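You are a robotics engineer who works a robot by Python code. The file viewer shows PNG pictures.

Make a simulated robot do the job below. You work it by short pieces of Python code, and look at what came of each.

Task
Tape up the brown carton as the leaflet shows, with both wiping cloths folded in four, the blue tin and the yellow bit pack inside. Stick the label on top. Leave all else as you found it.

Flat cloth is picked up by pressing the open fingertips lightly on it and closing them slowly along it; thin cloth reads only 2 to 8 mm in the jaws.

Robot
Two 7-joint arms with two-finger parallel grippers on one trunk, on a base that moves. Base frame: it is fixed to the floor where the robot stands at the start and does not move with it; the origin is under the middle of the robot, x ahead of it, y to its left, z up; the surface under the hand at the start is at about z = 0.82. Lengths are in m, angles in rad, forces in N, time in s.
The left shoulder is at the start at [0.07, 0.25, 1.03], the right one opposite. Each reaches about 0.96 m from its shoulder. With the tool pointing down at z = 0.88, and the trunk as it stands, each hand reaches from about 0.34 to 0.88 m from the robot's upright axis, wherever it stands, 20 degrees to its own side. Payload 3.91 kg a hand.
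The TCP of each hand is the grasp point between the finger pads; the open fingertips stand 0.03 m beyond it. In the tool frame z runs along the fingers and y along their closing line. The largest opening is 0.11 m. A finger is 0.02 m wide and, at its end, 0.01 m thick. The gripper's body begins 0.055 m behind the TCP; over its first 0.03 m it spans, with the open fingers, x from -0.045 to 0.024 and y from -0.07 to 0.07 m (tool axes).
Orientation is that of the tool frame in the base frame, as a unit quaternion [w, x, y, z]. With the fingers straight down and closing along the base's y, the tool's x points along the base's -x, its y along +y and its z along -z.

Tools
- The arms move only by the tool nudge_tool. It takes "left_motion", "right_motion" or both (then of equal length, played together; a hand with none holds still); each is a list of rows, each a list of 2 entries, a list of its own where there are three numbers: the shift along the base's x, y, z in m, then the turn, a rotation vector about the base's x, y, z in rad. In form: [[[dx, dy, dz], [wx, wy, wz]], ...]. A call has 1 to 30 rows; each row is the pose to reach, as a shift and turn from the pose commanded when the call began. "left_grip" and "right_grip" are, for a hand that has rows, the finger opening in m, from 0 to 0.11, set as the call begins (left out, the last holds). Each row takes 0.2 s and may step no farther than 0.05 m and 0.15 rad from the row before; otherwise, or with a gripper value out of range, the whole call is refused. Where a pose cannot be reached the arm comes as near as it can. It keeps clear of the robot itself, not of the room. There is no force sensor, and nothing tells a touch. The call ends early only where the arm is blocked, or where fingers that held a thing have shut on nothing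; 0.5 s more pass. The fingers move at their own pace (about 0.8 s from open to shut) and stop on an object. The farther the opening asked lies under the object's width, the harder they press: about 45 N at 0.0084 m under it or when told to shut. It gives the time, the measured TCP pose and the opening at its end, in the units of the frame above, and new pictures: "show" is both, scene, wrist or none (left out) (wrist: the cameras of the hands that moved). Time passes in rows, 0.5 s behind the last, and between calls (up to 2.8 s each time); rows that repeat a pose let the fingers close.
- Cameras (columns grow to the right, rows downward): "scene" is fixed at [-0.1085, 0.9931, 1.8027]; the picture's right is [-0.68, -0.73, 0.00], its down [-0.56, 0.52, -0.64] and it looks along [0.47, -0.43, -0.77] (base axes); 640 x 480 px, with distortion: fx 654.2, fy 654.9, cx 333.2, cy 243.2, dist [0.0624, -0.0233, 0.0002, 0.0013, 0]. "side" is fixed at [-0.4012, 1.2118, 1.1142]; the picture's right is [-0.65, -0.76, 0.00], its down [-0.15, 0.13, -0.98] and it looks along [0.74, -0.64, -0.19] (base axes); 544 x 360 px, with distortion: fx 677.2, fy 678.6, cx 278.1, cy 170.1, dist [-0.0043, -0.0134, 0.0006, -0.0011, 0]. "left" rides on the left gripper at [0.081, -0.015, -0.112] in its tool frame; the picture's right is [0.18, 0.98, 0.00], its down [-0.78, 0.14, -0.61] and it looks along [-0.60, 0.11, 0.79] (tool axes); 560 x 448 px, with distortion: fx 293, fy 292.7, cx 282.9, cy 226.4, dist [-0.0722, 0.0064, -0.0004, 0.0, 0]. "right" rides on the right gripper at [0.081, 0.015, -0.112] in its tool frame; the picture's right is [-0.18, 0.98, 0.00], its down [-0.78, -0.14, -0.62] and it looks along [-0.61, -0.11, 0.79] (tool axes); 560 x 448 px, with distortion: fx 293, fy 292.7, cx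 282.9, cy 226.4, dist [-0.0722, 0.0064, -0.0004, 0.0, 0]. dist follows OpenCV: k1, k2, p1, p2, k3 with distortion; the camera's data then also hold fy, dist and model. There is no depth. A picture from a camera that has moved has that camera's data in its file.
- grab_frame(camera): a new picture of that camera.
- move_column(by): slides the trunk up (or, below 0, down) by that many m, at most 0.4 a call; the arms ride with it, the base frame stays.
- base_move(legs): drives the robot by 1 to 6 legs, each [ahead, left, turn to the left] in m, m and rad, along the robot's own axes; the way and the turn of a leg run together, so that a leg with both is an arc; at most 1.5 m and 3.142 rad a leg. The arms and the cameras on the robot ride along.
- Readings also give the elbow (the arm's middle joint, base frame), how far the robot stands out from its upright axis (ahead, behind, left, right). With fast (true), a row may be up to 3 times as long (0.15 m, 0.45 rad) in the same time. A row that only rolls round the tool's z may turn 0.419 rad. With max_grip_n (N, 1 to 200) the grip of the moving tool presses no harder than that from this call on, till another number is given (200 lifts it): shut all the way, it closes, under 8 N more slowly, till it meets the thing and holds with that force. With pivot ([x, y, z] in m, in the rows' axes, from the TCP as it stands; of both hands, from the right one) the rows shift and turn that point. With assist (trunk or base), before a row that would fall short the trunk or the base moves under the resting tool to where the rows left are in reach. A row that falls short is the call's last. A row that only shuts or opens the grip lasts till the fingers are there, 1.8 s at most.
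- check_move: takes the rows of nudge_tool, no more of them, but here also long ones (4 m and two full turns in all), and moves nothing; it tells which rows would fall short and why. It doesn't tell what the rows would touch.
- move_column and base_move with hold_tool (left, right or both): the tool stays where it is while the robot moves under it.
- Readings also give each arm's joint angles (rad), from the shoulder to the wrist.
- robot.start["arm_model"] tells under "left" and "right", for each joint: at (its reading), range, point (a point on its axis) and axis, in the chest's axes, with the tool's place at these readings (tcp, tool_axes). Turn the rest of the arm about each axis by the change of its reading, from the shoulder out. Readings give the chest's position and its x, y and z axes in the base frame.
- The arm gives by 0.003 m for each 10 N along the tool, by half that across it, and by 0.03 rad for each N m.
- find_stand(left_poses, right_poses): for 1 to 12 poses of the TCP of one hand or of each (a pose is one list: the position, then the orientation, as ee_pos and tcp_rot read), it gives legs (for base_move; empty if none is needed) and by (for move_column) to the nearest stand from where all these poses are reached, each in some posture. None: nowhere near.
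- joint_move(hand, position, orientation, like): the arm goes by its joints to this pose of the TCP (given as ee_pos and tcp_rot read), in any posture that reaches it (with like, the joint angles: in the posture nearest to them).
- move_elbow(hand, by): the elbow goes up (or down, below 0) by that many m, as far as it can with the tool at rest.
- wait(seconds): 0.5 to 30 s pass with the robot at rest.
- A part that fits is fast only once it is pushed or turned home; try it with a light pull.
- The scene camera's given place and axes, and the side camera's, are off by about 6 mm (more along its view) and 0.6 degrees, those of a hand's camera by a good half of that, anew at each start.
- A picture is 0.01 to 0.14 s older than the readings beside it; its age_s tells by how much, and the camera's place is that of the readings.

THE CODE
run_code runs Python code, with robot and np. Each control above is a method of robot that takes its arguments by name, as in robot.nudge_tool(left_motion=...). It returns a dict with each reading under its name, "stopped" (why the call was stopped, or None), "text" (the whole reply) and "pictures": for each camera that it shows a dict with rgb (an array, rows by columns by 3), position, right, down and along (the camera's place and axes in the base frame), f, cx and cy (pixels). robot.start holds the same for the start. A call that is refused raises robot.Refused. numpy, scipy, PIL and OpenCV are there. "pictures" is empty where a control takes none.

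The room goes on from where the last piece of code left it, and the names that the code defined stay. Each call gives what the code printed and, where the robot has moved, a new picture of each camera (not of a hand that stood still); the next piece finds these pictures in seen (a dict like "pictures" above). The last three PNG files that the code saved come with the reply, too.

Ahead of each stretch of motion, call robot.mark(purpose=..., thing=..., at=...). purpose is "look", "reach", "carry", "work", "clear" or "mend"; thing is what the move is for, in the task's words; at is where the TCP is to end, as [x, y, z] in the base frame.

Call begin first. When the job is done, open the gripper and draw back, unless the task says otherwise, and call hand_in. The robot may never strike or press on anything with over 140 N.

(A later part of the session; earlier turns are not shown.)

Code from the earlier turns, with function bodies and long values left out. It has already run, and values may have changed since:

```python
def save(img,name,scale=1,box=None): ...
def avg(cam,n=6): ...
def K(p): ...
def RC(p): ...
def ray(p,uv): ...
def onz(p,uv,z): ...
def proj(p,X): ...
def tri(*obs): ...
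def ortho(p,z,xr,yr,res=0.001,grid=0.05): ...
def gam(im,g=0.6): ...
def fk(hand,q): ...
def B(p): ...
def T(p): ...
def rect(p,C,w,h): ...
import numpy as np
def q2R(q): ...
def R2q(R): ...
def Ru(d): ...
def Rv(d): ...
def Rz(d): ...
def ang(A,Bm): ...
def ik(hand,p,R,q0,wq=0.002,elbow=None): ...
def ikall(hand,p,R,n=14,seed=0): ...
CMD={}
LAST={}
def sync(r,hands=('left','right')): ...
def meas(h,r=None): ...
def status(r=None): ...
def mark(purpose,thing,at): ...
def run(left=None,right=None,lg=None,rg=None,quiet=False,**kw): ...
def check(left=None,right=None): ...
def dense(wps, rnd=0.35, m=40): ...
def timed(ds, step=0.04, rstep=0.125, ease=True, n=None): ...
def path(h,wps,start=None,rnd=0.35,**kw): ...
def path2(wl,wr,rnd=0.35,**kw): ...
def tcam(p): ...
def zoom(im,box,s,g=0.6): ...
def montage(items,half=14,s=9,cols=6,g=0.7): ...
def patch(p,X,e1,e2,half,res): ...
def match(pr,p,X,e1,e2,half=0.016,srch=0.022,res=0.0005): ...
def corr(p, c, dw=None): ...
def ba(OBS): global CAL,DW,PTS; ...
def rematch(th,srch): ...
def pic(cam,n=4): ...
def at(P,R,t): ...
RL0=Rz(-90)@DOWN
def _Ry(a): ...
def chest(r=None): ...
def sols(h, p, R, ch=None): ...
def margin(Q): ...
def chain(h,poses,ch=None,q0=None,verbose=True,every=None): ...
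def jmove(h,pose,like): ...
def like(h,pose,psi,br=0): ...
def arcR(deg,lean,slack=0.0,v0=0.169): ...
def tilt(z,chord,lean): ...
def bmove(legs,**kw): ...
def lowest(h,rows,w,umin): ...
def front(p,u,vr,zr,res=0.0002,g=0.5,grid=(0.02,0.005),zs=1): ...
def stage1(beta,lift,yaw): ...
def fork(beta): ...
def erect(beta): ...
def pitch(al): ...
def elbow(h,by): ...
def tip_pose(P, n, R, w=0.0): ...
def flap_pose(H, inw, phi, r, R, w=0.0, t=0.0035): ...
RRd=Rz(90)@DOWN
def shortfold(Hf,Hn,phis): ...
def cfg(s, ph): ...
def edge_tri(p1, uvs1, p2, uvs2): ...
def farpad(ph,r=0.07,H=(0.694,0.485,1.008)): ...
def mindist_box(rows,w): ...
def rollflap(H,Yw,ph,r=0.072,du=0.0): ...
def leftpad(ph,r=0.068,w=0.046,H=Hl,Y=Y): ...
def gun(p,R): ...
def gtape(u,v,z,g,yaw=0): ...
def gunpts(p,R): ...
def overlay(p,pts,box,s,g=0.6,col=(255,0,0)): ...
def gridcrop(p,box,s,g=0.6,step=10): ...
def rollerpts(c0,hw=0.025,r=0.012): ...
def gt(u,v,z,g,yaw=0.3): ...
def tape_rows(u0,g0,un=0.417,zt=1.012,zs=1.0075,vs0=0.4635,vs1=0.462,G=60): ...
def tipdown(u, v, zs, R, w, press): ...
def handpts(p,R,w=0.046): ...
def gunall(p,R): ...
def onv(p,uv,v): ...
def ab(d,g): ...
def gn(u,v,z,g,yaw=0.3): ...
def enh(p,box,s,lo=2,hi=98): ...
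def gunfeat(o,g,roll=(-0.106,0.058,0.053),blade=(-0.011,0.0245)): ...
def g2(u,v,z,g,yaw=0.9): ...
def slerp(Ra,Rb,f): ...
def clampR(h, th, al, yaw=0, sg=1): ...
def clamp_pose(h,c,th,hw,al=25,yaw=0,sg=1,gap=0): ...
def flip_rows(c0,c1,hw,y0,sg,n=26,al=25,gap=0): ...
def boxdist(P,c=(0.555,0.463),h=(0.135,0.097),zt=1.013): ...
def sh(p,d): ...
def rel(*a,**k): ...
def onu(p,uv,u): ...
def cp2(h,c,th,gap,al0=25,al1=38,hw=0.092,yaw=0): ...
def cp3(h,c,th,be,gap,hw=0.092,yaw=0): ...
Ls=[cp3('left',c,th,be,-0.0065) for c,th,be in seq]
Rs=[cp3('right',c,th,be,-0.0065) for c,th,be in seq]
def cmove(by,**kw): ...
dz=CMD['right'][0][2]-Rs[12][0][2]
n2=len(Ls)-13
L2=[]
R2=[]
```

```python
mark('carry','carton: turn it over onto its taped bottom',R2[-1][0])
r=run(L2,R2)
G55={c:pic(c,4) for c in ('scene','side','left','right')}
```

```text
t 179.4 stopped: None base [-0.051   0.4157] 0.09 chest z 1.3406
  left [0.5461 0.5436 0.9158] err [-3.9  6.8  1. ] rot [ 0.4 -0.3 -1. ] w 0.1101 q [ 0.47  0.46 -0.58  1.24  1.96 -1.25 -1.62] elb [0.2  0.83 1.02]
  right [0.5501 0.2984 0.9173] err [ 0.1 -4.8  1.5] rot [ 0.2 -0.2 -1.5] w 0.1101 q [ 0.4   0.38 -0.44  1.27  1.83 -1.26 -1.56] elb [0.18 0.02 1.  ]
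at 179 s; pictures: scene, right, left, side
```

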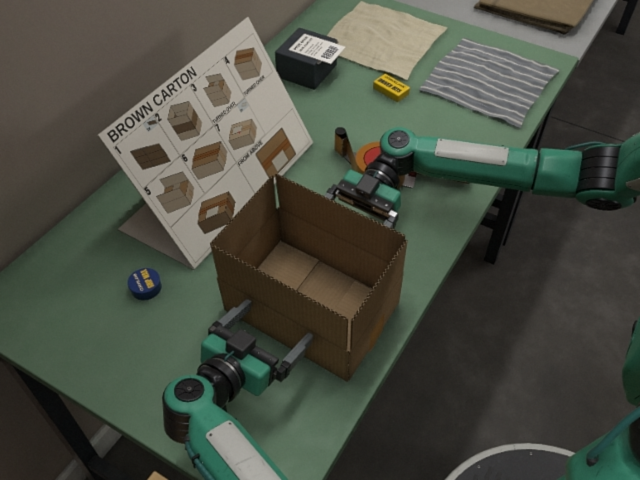

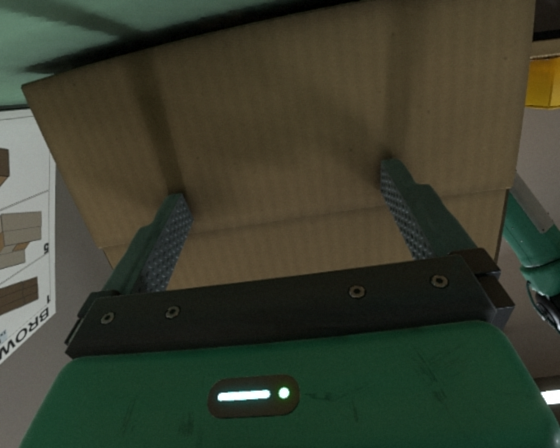

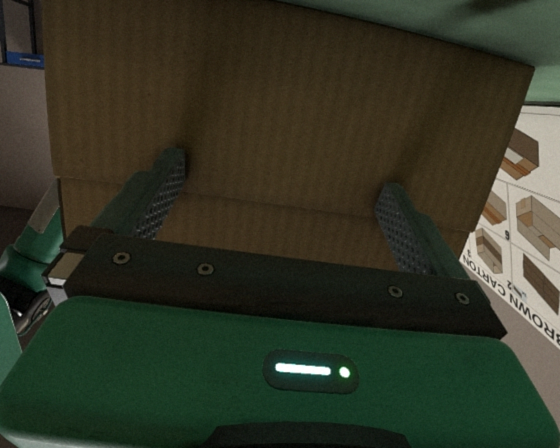

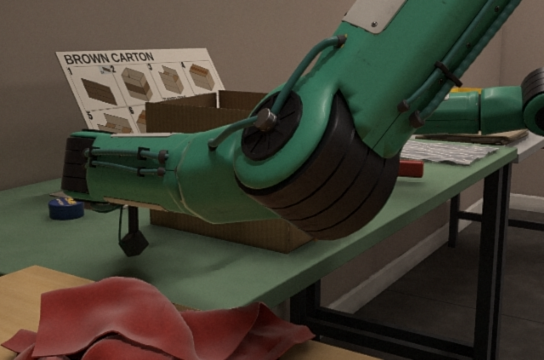

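```python
def two(c,be,g): return sh(cp3('left',c,180,be,g),(-0.001,0,0.0015)),sh(cp3('right',c,180,be,g),(0.001,0,-0.0015))
seq=[((0.55,0.42,0.904),-17,-0.0065),((0.55,0.42,0.9),-19.5,-0.006),((0.55,0.42,0.901),-21,0.001),((0.55,0.42,0.908),-25,0.012)]
rows=[two(*s) for s in seq]
mark('carry','carton: set it down',rows[1][1][0])
r=run([x[0] for x in rows],[x[1] for x in rows])
G56={c:pic(c,4) for c in ('scene',)}
save(gam(ortho(G56['scene'],1.012,(0.38,0.72),(0.29,0.55),0.0005,grid=0.02),0.7),'a.png')
save(gam(ortho(G56['scene'],0.822,(0.35,1.02),(-0.60,-0.10),0.0008,grid=0.05),0.8),'b.png')
```

```text
t 180.6 stopped: None base [-0.051   0.4158] 0.09 chest z 1.3405
  left [0.5463 0.5564 0.9186] err [-2.7  1.5  0.4] rot [-0.  -0.4  0. ] w 0.1101 q [ 0.49  0.53 -0.64  1.35  1.82 -1.18 -1.46] elb [0.2  0.86 1.04]
  right [0.5483 0.2868 0.92  ] err [-2.7  1.8  0.8] rot [ 0.4 -0.2  0.2] w 0.1101 q [ 0.44  0.45 -0.51  1.35  1.7  -1.26 -1.43] elb [ 0.19 -0.    1.02]
at 181 s; pictures: scene, right, left, side, a.png, b.png
```

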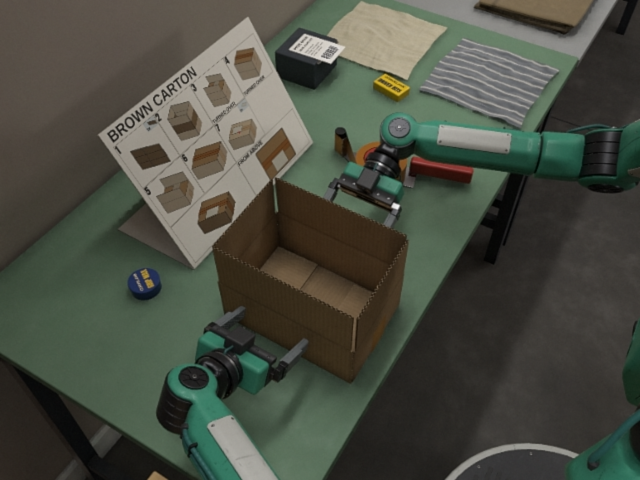

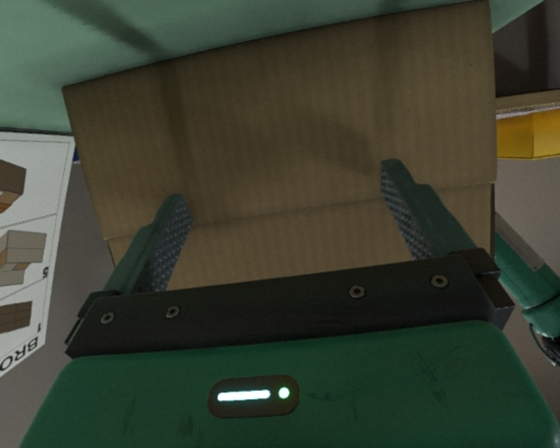

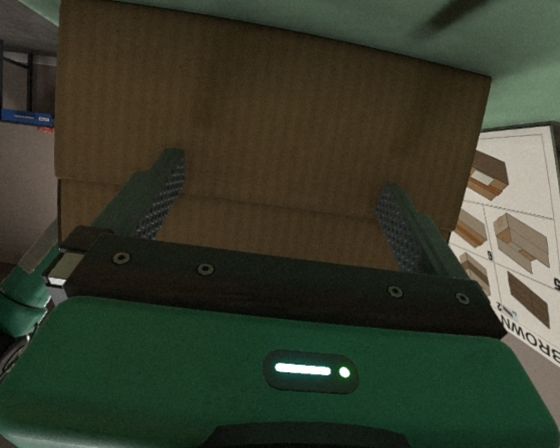

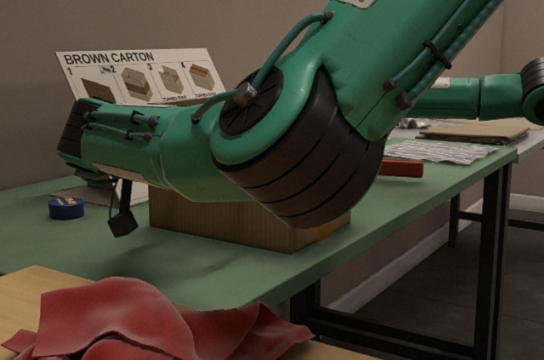

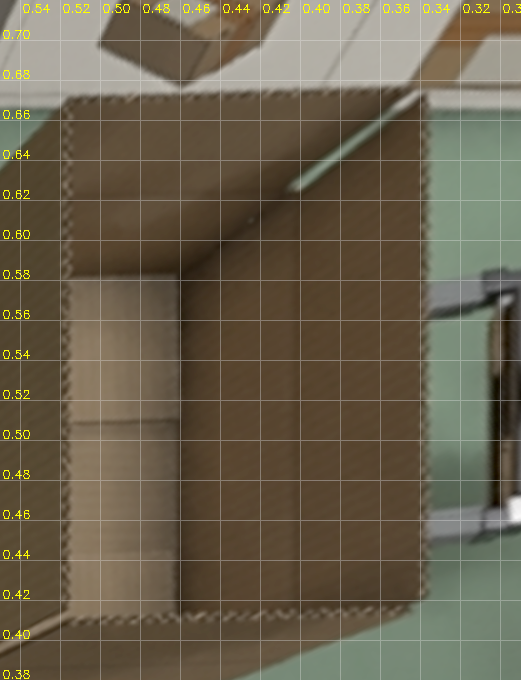

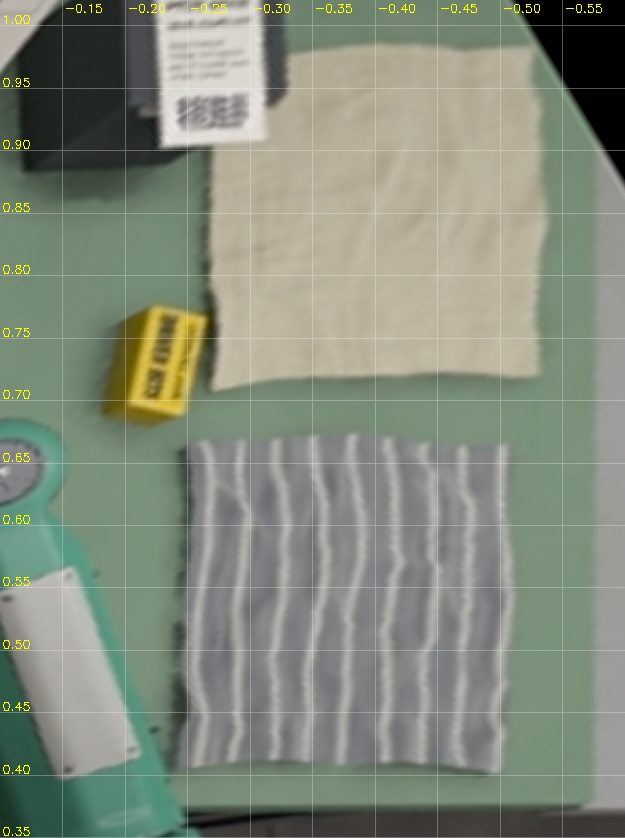

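```python
pl=(np.array([0.35,0.436,1.085]),RL0);pr=(np.array([0.35,0.226,1.085]),RRd)
p0,R0=CMD['left'];q0,Q0=CMD['right']
wl,wr=path2([(np.array([0.54,0.575,0.98]),slerp(R0,RL0,0.2)),(np.array([0.48,0.565,1.08]),slerp(R0,RL0,0.6)),pl],
            [(np.array([0.54,0.265,0.98]),slerp(Q0,RRd,0.2)),(np.array([0.47,0.245,1.06]),slerp(Q0,RRd,0.6)),pr])
print(len(wl),[round(boxdist(handpts(*a,0.11),(0.544,0.427),(0.133,0.094)),3) for a in wl],[round(boxdist(handpts(*a,0.11),(0.544,0.427),(0.133,0.094)),3) for a in wr])
c=check(wl,wr)['text']
assert c.startswith('every')
mark('clear','carton: hands up and away',pr[0])
r=run(wl,wr,lg=0.04,rg=0.04)
mark('reach','striped wiping cloth',(0.43,-0.47,1.085))
r=bmove([[0.081,-0.696,0]])
G57={c:pic(c,6) for c in ('scene','left','right')}
save(np.hstack([gam(ortho(G57[c],0.823,(0.35,0.80),(-0.58,-0.14),0.0007,grid=0.05),0.8) for c in('left','right')]),'a.png')
```

```text
11 [np.float64(0.009), np.float64(0.02), np.float64(0.023), np.float64(0.022), np.float64(0.03), np.float64(0.04), np.float64(0.038), np.float64(0.038), np.float64(0.039), np.float64(0.041), np.float64(0.042)] [np.float64(0.022), np.float64(0.033), np.float64(0.042), np.float64(0.048), np.float64(0.055), np.float64(0.064), np.float64(0.074), np.float64(0.083), np.float64(0.092), np.float64(0.101), np.float64(0.106)]
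every row is in reach
t 183.3 stopped: None base [-0.051   0.4157] 0.09 chest z 1.3413
  left [0.3479 0.4367 1.0858] err [-2.1  0.7  0.8] rot [ 0.3 -0.5 -0.2] w 0.0402 q [ 1.21  0.39 -1.42  2.15  1.29 -1.77  0.13] elb [0.37 0.8  1.21]
  right [0.3475 0.2261 1.0857] err [-2.5  0.1  0.7] rot [-0.2 -0.1  0.2] w 0.0402 q [ 0.93  0.84 -1.08  2.35  1.26 -1.85 -0.2 ] elb [ 0.25 -0.12  1.18]
t 187.3 stopped: None base [ 0.0326 -0.2948] -0.6 chest z 1.3413
  left [ 0.4278 -0.2786  1.0859] err [-2.1  0.8  0.8] rot [ 0.3 -0.5 -0.2] w 0.0402 q [ 1.21  0.39 -1.41  2.15  1.29 -1.77  0.13] elb [0.46 0.08 1.21]
  right [ 0.4237 -0.4888  1.086 ] err [-2.5  0.2  0.7] rot [-0.2 -0.1  0.2] w 0.0402 q [ 0.93  0.84 -1.08  2.35  1.26 -1.85 -0.2 ] elb [ 0.32 -0.83  1.18]
at 187 s; pictures: scene, right, left, side, a.png
```

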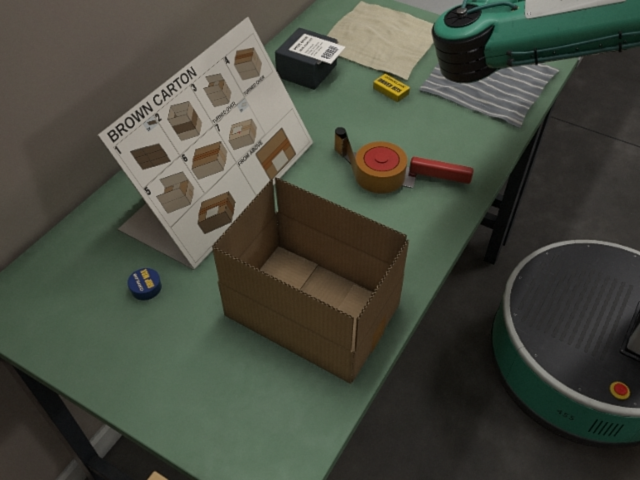

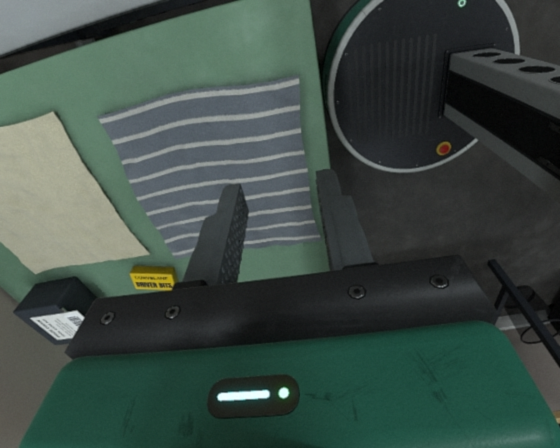

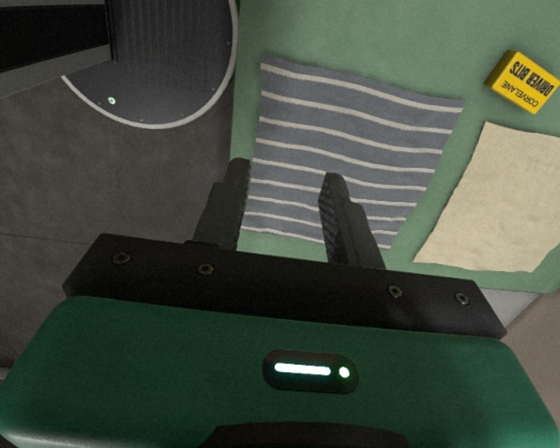

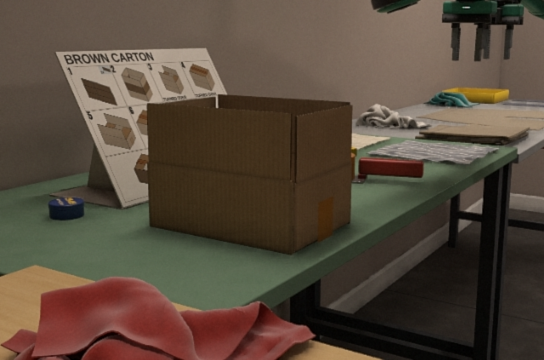

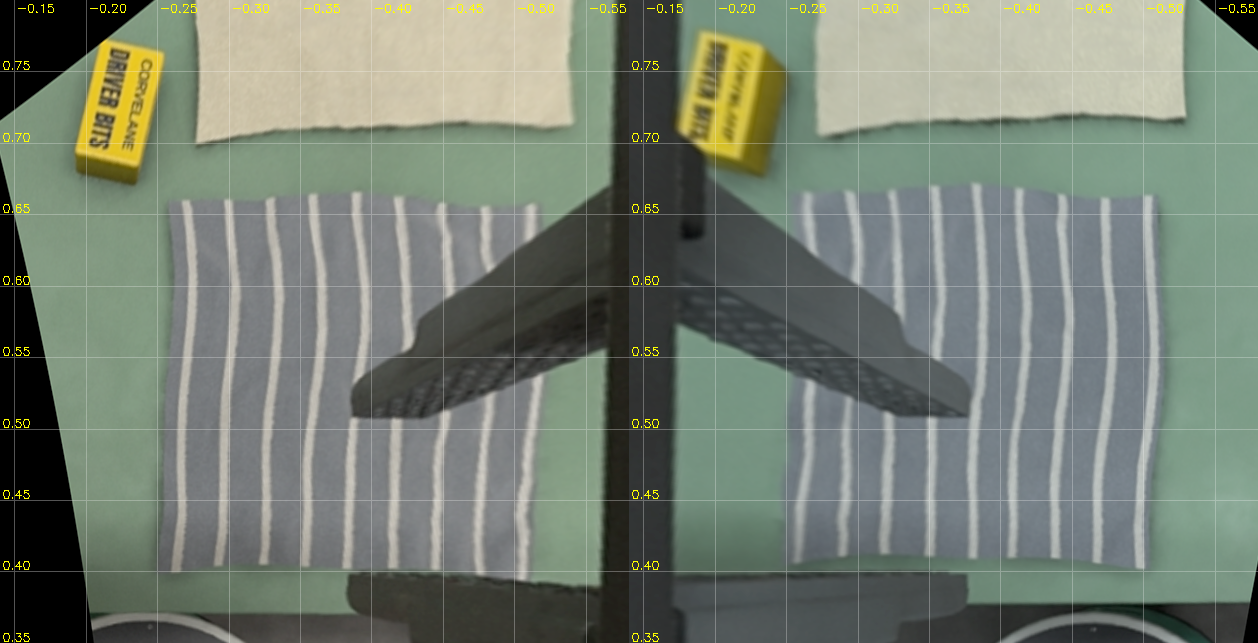

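```python
pl=(np.array([0.427,-0.273,0.866]),Rz(-1)@RL0);pr=(np.array([0.428,-0.481,0.866]),Rz(-1)@RRd)
wl,wr=path2([pl],[pr],step=0.045)
c=check(wl,wr)['text']
assert c.startswith('every')
mark('reach','striped wiping cloth: its near corners',pr[0])
r=run(wl,wr,lg=0.036,rg=0.036)
G58={c:pic(c,6) for c in ('left','right')}
save(np.hstack([gam(G58[c]['rgb'],0.8) for c in('left','right')]),'a.png',1.6)
```

```text
every row is in reach
t 189.6 stopped: None base [ 0.0325 -0.2949] -0.6 chest z 1.3423
  left [ 0.4253 -0.2736  0.8671] err [-1.7 -0.6  1.1] rot [ 0.2 -0.5 -0. ] w 0.0363 q [ 0.93  0.41 -1.66  1.89  0.88 -1.45 -0.02] elb [0.4  0.09 1.12]
  right [ 0.4265 -0.4826  0.8667] err [-1.5 -1.6  0.7] rot [-0.3 -0.4  0.4] w 0.0363 q [ 0.66  0.79 -1.34  2.04  0.81 -1.46 -0.35] elb [ 0.28 -0.82  1.11]
at 190 s; pictures: scene, right, left, side, a.png
```

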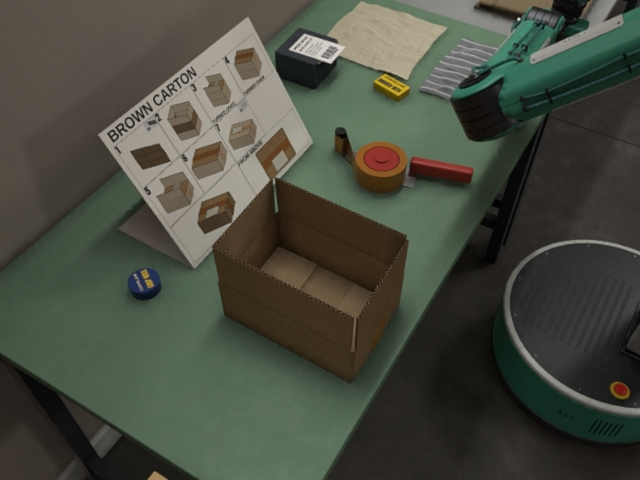

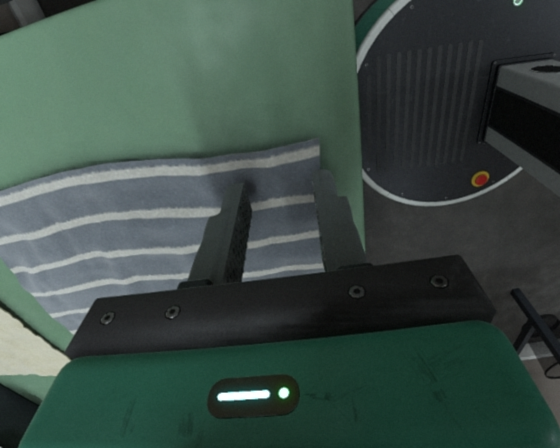

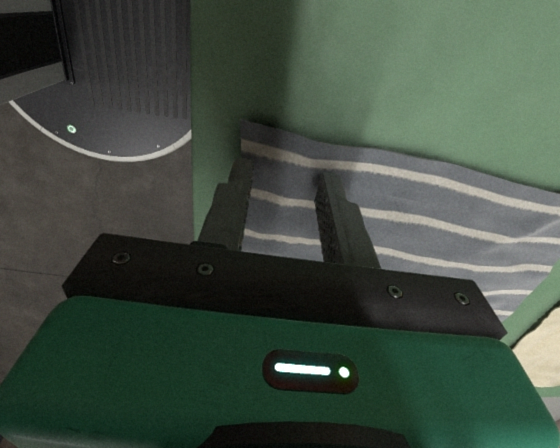

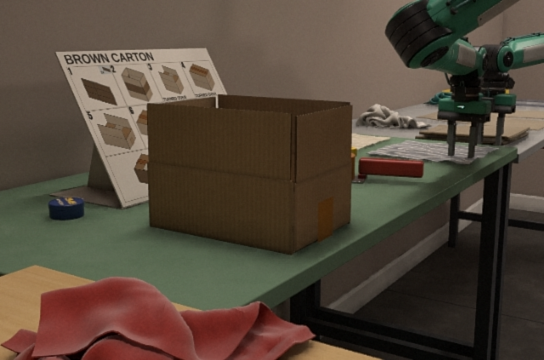

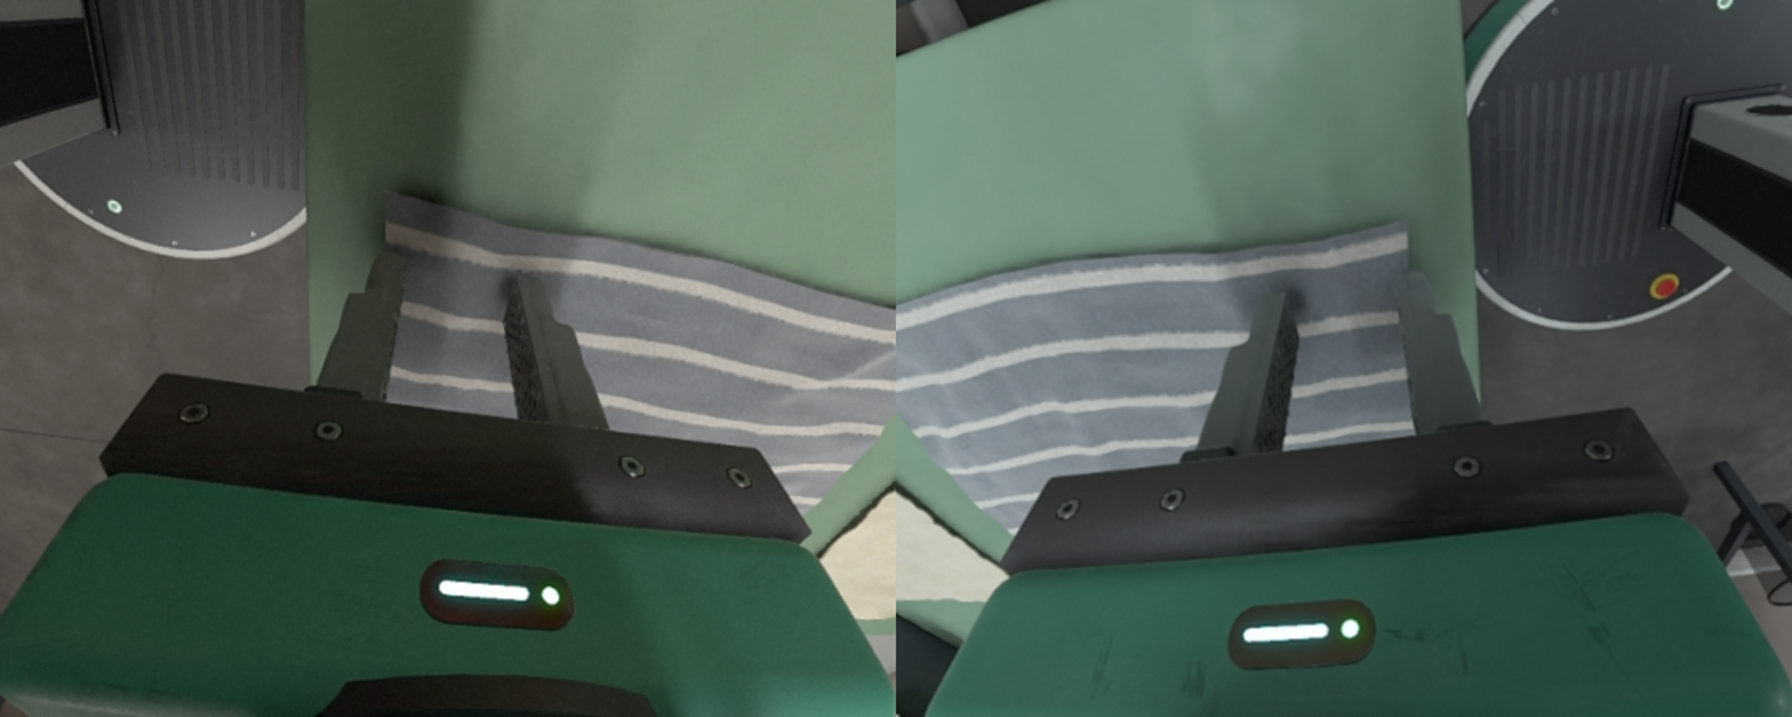

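```python
save(np.hstack([gridcrop(G57['left'],(245,40,295,90),10,g=0.8),gridcrop(G58['left'],(220,100,270,150),10,g=0.8)]),'a.png')
save(np.hstack([gridcrop(G57['right'],(275,55,325,105),10,g=0.8),gridcrop(G58['right'],(295,120,345,170),10,g=0.8)]),'b.png')
print(tri((G57['left'],(261.5,55)),(G58['left'],(241,119.5))))
print(tri((G57['right'],(299.5,77.5)),(G58['right'],(319.3,138))))
```

```text
(array([ 0.3981, -0.254 ,  0.8057]), [0.0013, 0.0013])
(array([ 0.4008, -0.4978,  0.8078]), [0.0001, 0.0001])
at 190 s; pictures: a.png, b.png
```

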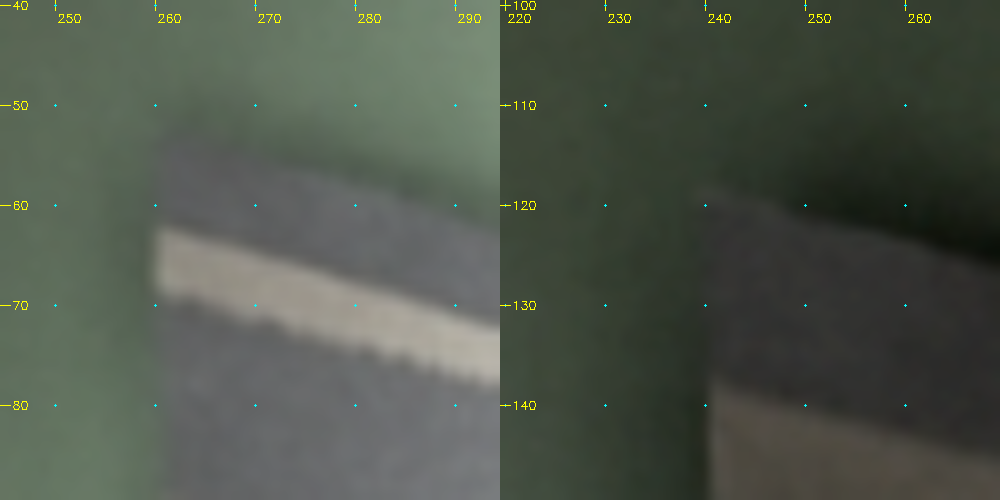

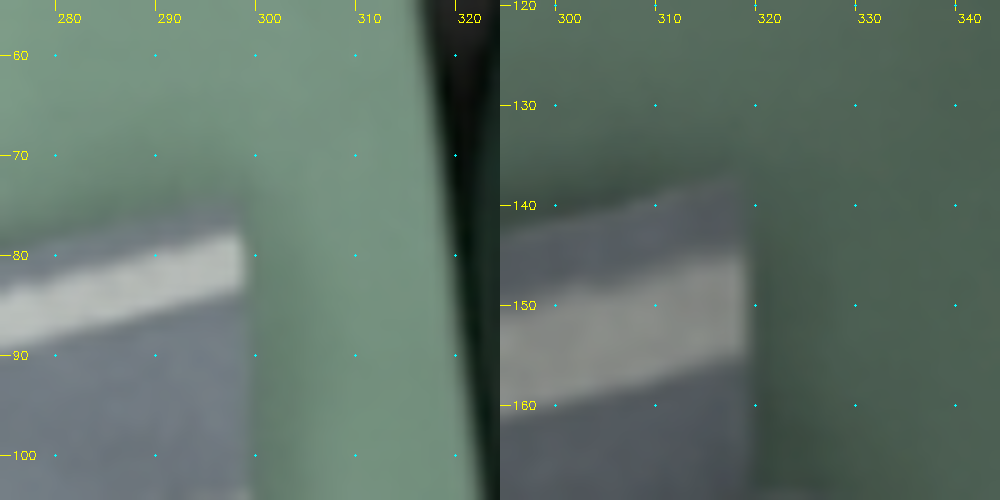

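```python
print(tri((G57['left'],(260.0,62.2)),(G58['left'],(240.3,137.8))))
print(tri((G57['right'],(298.7,77.6)),(G58['right'],(319.0,144.8))),tri((G57['right'],(298.9,83.5)),(G58['right'],(319.0,155))))
for z in (0.815,0.82,0.825):
    print(z,onz(G58['left'],(239.5,117.5),z),onz(G58['right'],(319,136.5),z),onz(G58['left'],(243,160),z),onz(G58['right'],(317,175),z))
```

```text
(array([ 0.3985, -0.2604,  0.8172]), [0.0004, 0.0004])
(array([ 0.4022, -0.5014,  0.8264]), [0.0003, 0.0003]) (array([ 0.4029, -0.4945,  0.8241]), [0.0002, 0.0002])
0.815 [ 0.3967 -0.2495  0.815 ] [ 0.4013 -0.5015  0.815 ] [ 0.4006 -0.275   0.815 ] [ 0.4055 -0.4774  0.815 ]
0.82 [ 0.3971 -0.2478  0.82  ] [ 0.4016 -0.5034  0.82  ] [ 0.4009 -0.2726  0.82  ] [ 0.4056 -0.48    0.82  ]
0.825 [ 0.3975 -0.2461  0.825 ] [ 0.4018 -0.5054  0.825 ] [ 0.4012 -0.2701  0.825 ] [ 0.4057 -0.4827  0.825 ]
at 190 s; pictures: none, as the robot has not moved
```

```python
wl=[(np.array([0.427,-0.272,z]),pl[1]) for z in (0.853,0.8455)];wr=[(np.array([0.431,-0.480,z]),pr[1]) for z in (0.855,0.848)]
mark('reach','striped wiping cloth: its near corners',wr[-1][0])
r=run(wl,wr)
```

```text
t 190.4 stopped: None base [ 0.0326 -0.2949] -0.6 chest z 1.3427
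  left [ 0.4258 -0.2723  0.8516] err [-1.2 -0.3  6.1] rot [ 0.1 -0.3 -0.1] w 0.036 q [ 0.91  0.41 -1.67  1.86  0.87 -1.42 -0.04] elb [0.4  0.09 1.11]
  right [ 0.4293 -0.4801  0.8506] err [-1.7 -0.1  2.6] rot [-0.3 -0.4  0.5] w 0.0363 q [ 0.65  0.77 -1.35  2.    0.79 -1.44 -0.36] elb [ 0.28 -0.81  1.11]
at 190 s; pictures: scene, right, left, side
```

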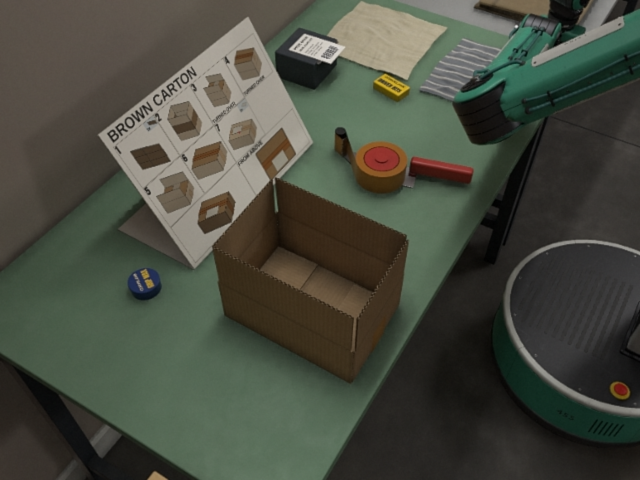

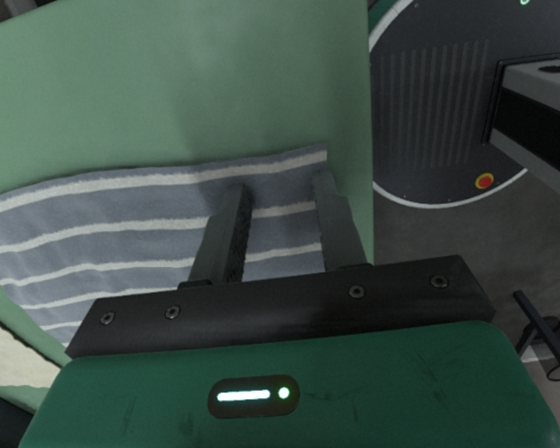

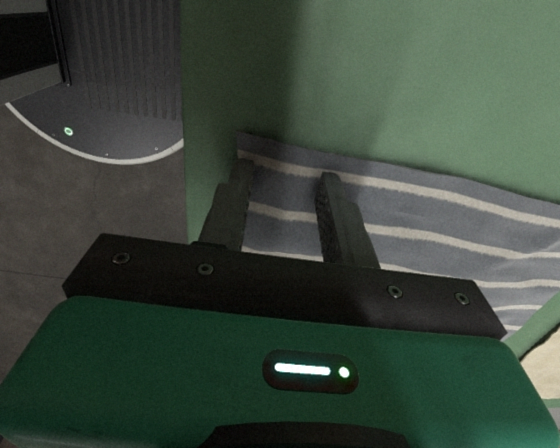

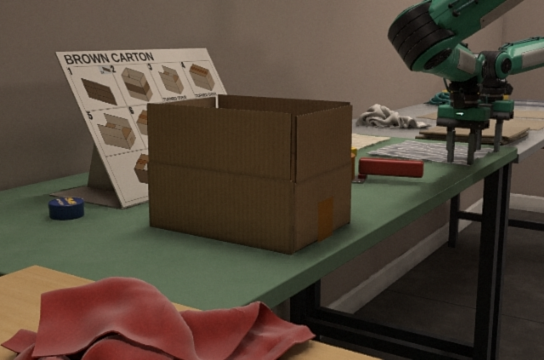

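```python
wl=[(np.array([0.427,-0.272,0.849]),pl[1])]*5;wr=[(np.array([0.431,-0.480,0.8483]),pr[1])]*5
mark('work','striped wiping cloth: pinch its near corners',wr[-1][0])
r=run(wl,wr,lg=0.0,rg=0.0,max_grip_n=15)
G59={c:pic(c,4) for c in ('left','right')}
save(np.hstack([gam(G59[c]['rgb'],0.7)[80:290,180:400] for c in('left','right')]),'a.png',4)
```

```text
t 191.9 stopped: None base [ 0.0326 -0.2949] -0.6 chest z 1.3424
  left [ 0.4257 -0.2726  0.8518] err [-1.3 -0.6  2.8] rot [ 0.3 -0.4 -0.2] w 0.0162 q [ 0.91  0.41 -1.67  1.86  0.87 -1.43 -0.04] elb [0.4  0.09 1.11]
  right [ 0.4295 -0.4799  0.8506] err [-1.5  0.1  2.3] rot [0.  0.  0.4] w 0.0159 q [ 0.65  0.77 -1.35  2.    0.8  -1.44 -0.37] elb [ 0.28 -0.81  1.11]
at 192 s; pictures: scene, right, left, side, a.png
```

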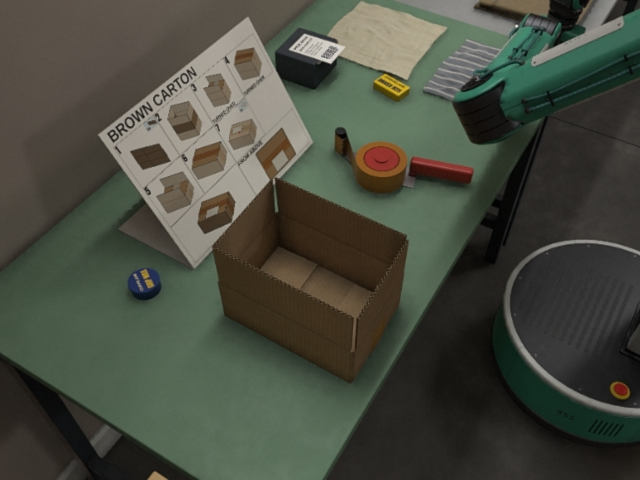

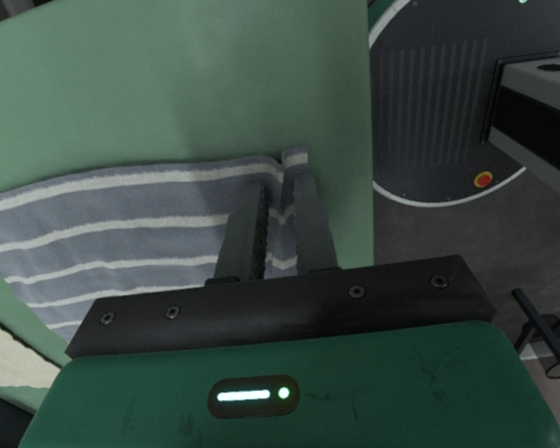

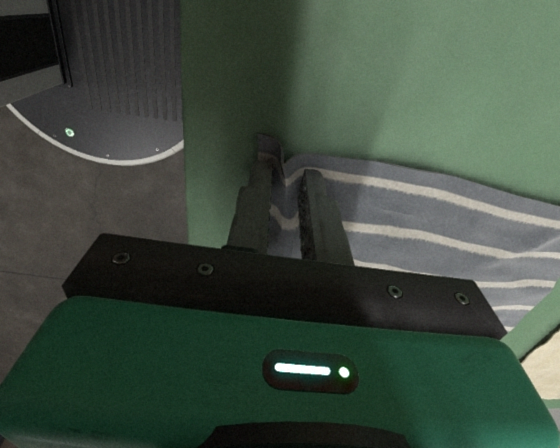

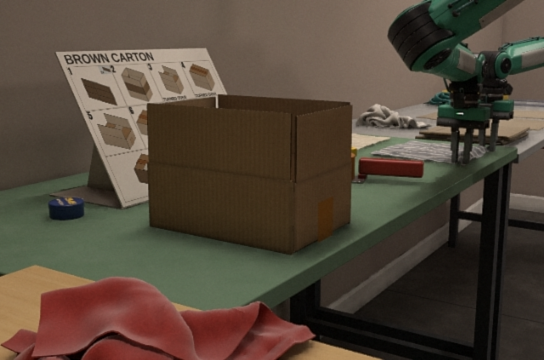

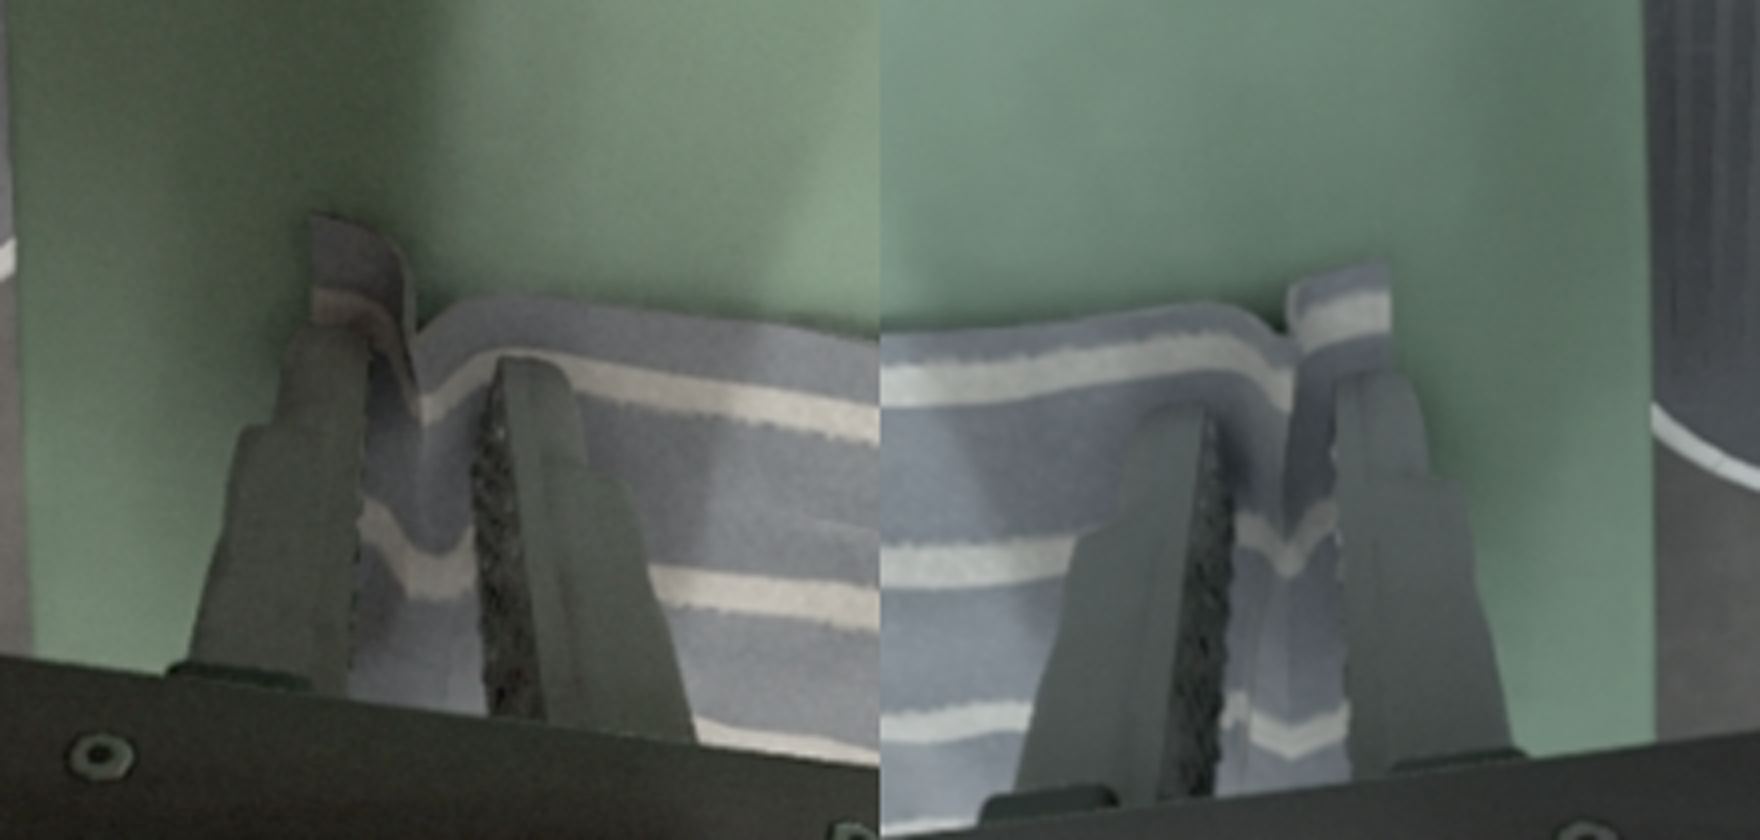

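```python
r=run([CMD['left']],[CMD['right']],lg=0.0,rg=0.0,max_grip_n=30)
G59={c:pic(c,4) for c in ('left','right')}
save(np.hstack([gam(G59[c]['rgb'],0.7)[80:290,180:400] for c in('left','right')]),'a.png',4)
```

```text
t 192.9 stopped: None base [ 0.0326 -0.2949] -0.6 chest z 1.341
  left [ 0.4257 -0.2725  0.8517] err [-1.3 -0.5  2.7] rot [ 0.4 -0.3 -0.3] w 0.0024 q [ 0.92  0.41 -1.69  1.86  0.88 -1.42 -0.04] elb [0.4  0.09 1.11]
  right [ 0.4294 -0.4799  0.8506] err [-1.6  0.1  2.3] rot [ 0.1 -0.2  0.2] w 0.0021 q [ 0.65  0.77 -1.35  2.    0.8  -1.44 -0.36] elb [ 0.28 -0.81  1.1 ]
at 193 s; pictures: scene, right, left, side, a.png
```

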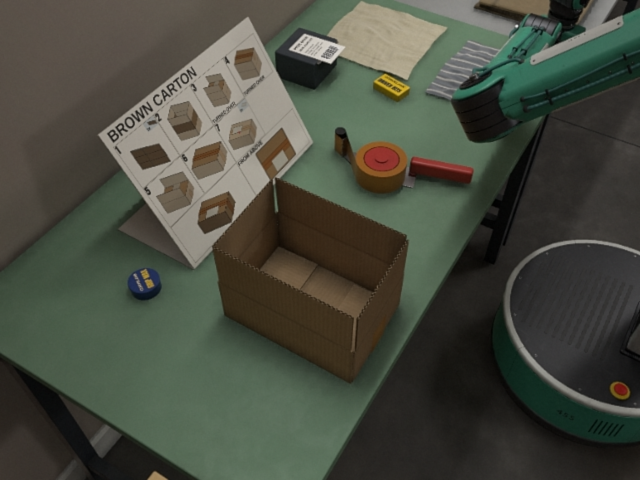

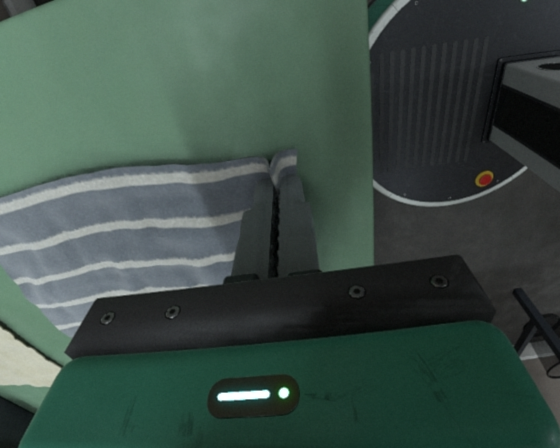

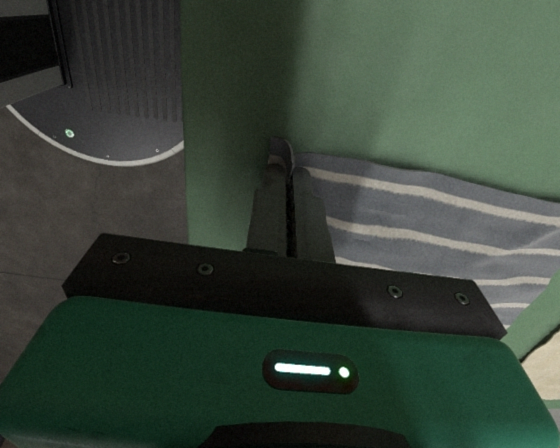

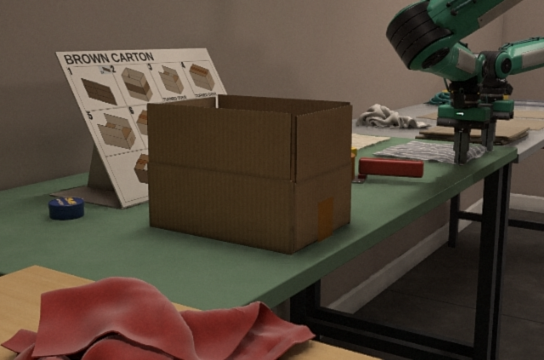

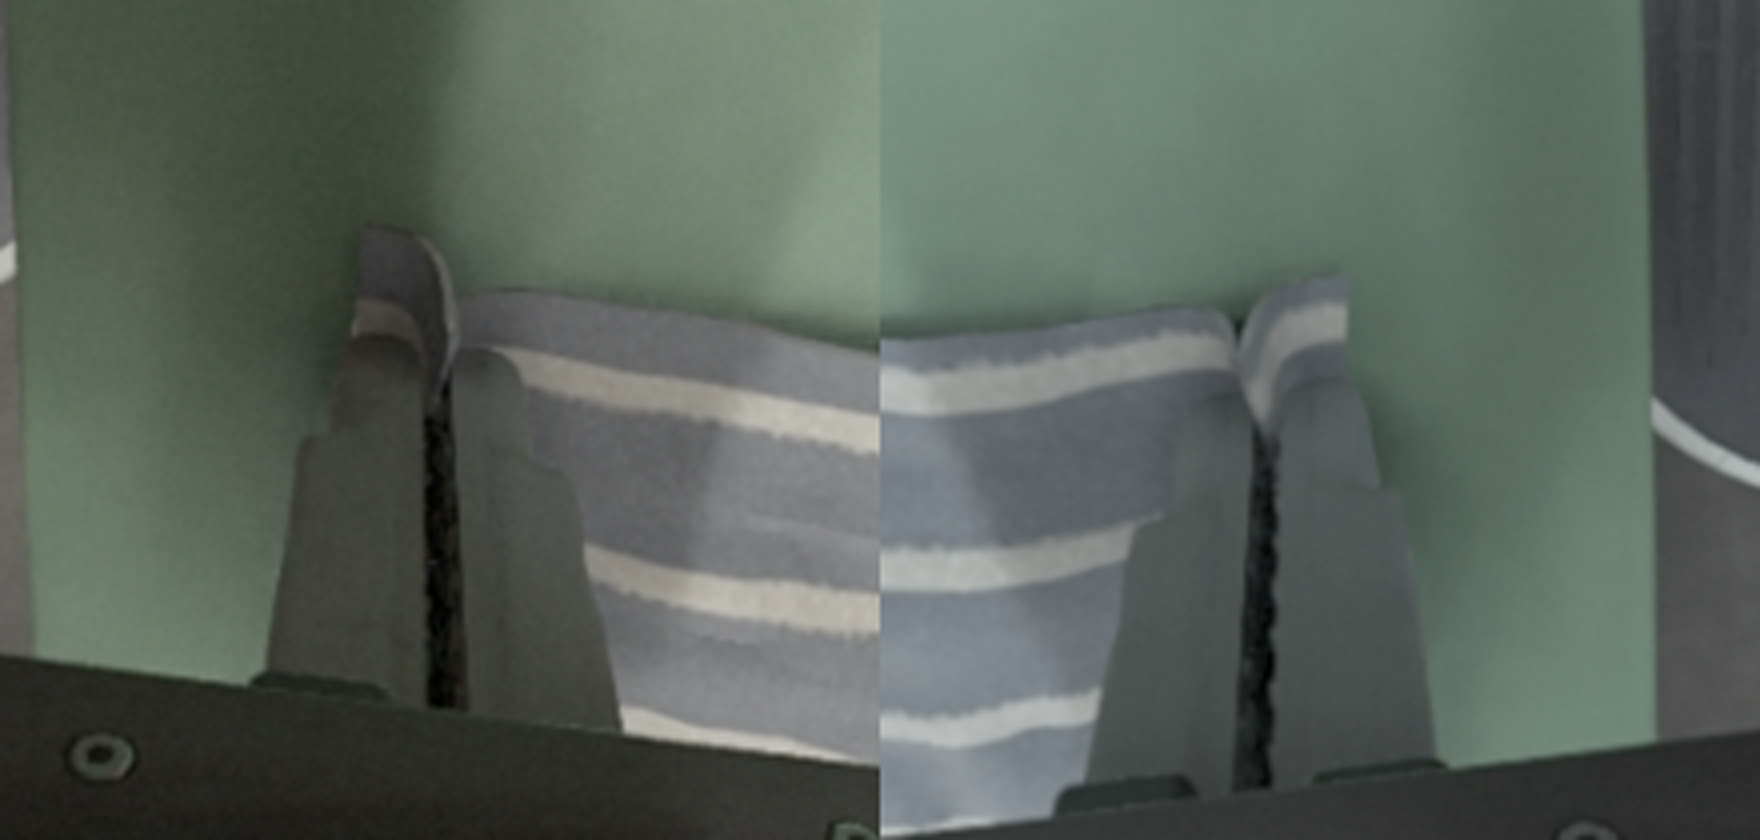

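```python
def tipp(u,v,z,R): return (np.array([u,v,z])-R@np.array([0,0,0.03]),R)
def arc_rows(u0,u1,v0,v1,R0,z0,z1,h,lean,n=11):
    rows=[]
    for i in range(1,n+1):
        f=i/n;t=np.pi*f
        u=u0+(u1-u0)*(0.65*(1-np.cos(t))/2+0.35*f);z=z0+(z1-z0)*f+h*np.sin(t)
        rows.append(tipp(u,v0+(v1-v0)*f,z,Rv(lean*f)@R0))
    return rows
print((Rv(20)@RL0)[:,2])
wl=arc_rows(0.427,0.600,-0.272,-0.279,pl[1],0.821,0.834,0.062,20)
wr=arc_rows(0.431,0.604,-0.480,-0.487,pr[1],0.820,0.833,0.062,20)
c=check(wl,wr)['text']
assert c.startswith('every')
mark('work','striped wiping cloth: first fold',wr[-1][0])
r=run(wl,wr)
G60={c:pic(c,4) for c in ('left','right','scene')}
save(np.hstack([gam(G60[c]['rgb'],0.7) for c in('left','right')]),'a.png',1.6)
```

```text
[-0.342   0.     -0.9397]
every row is in reach
t 195.8 stopped: None base [ 0.0325 -0.2949] -0.6 chest z 1.3411
  left [ 0.6088 -0.2798  0.8626] err [-1.4 -0.8  0.4] rot [ 0.4 -0.5 -0.3] w 0.0024 q [ 1.05  0.18 -1.5   1.08  1.39 -1.52 -0.68] elb [ 0.45 -0.    1.15]
  right [ 0.6118 -0.4874  0.862 ] err [-2.5 -0.4  0.8] rot [ 0.1 -0.2  0.1] w 0.0024 q [ 0.91  0.46 -1.24  1.24  1.24 -1.65 -0.85] elb [ 0.39 -0.71  1.12]
at 196 s; pictures: scene, right, left, side, a.png
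```

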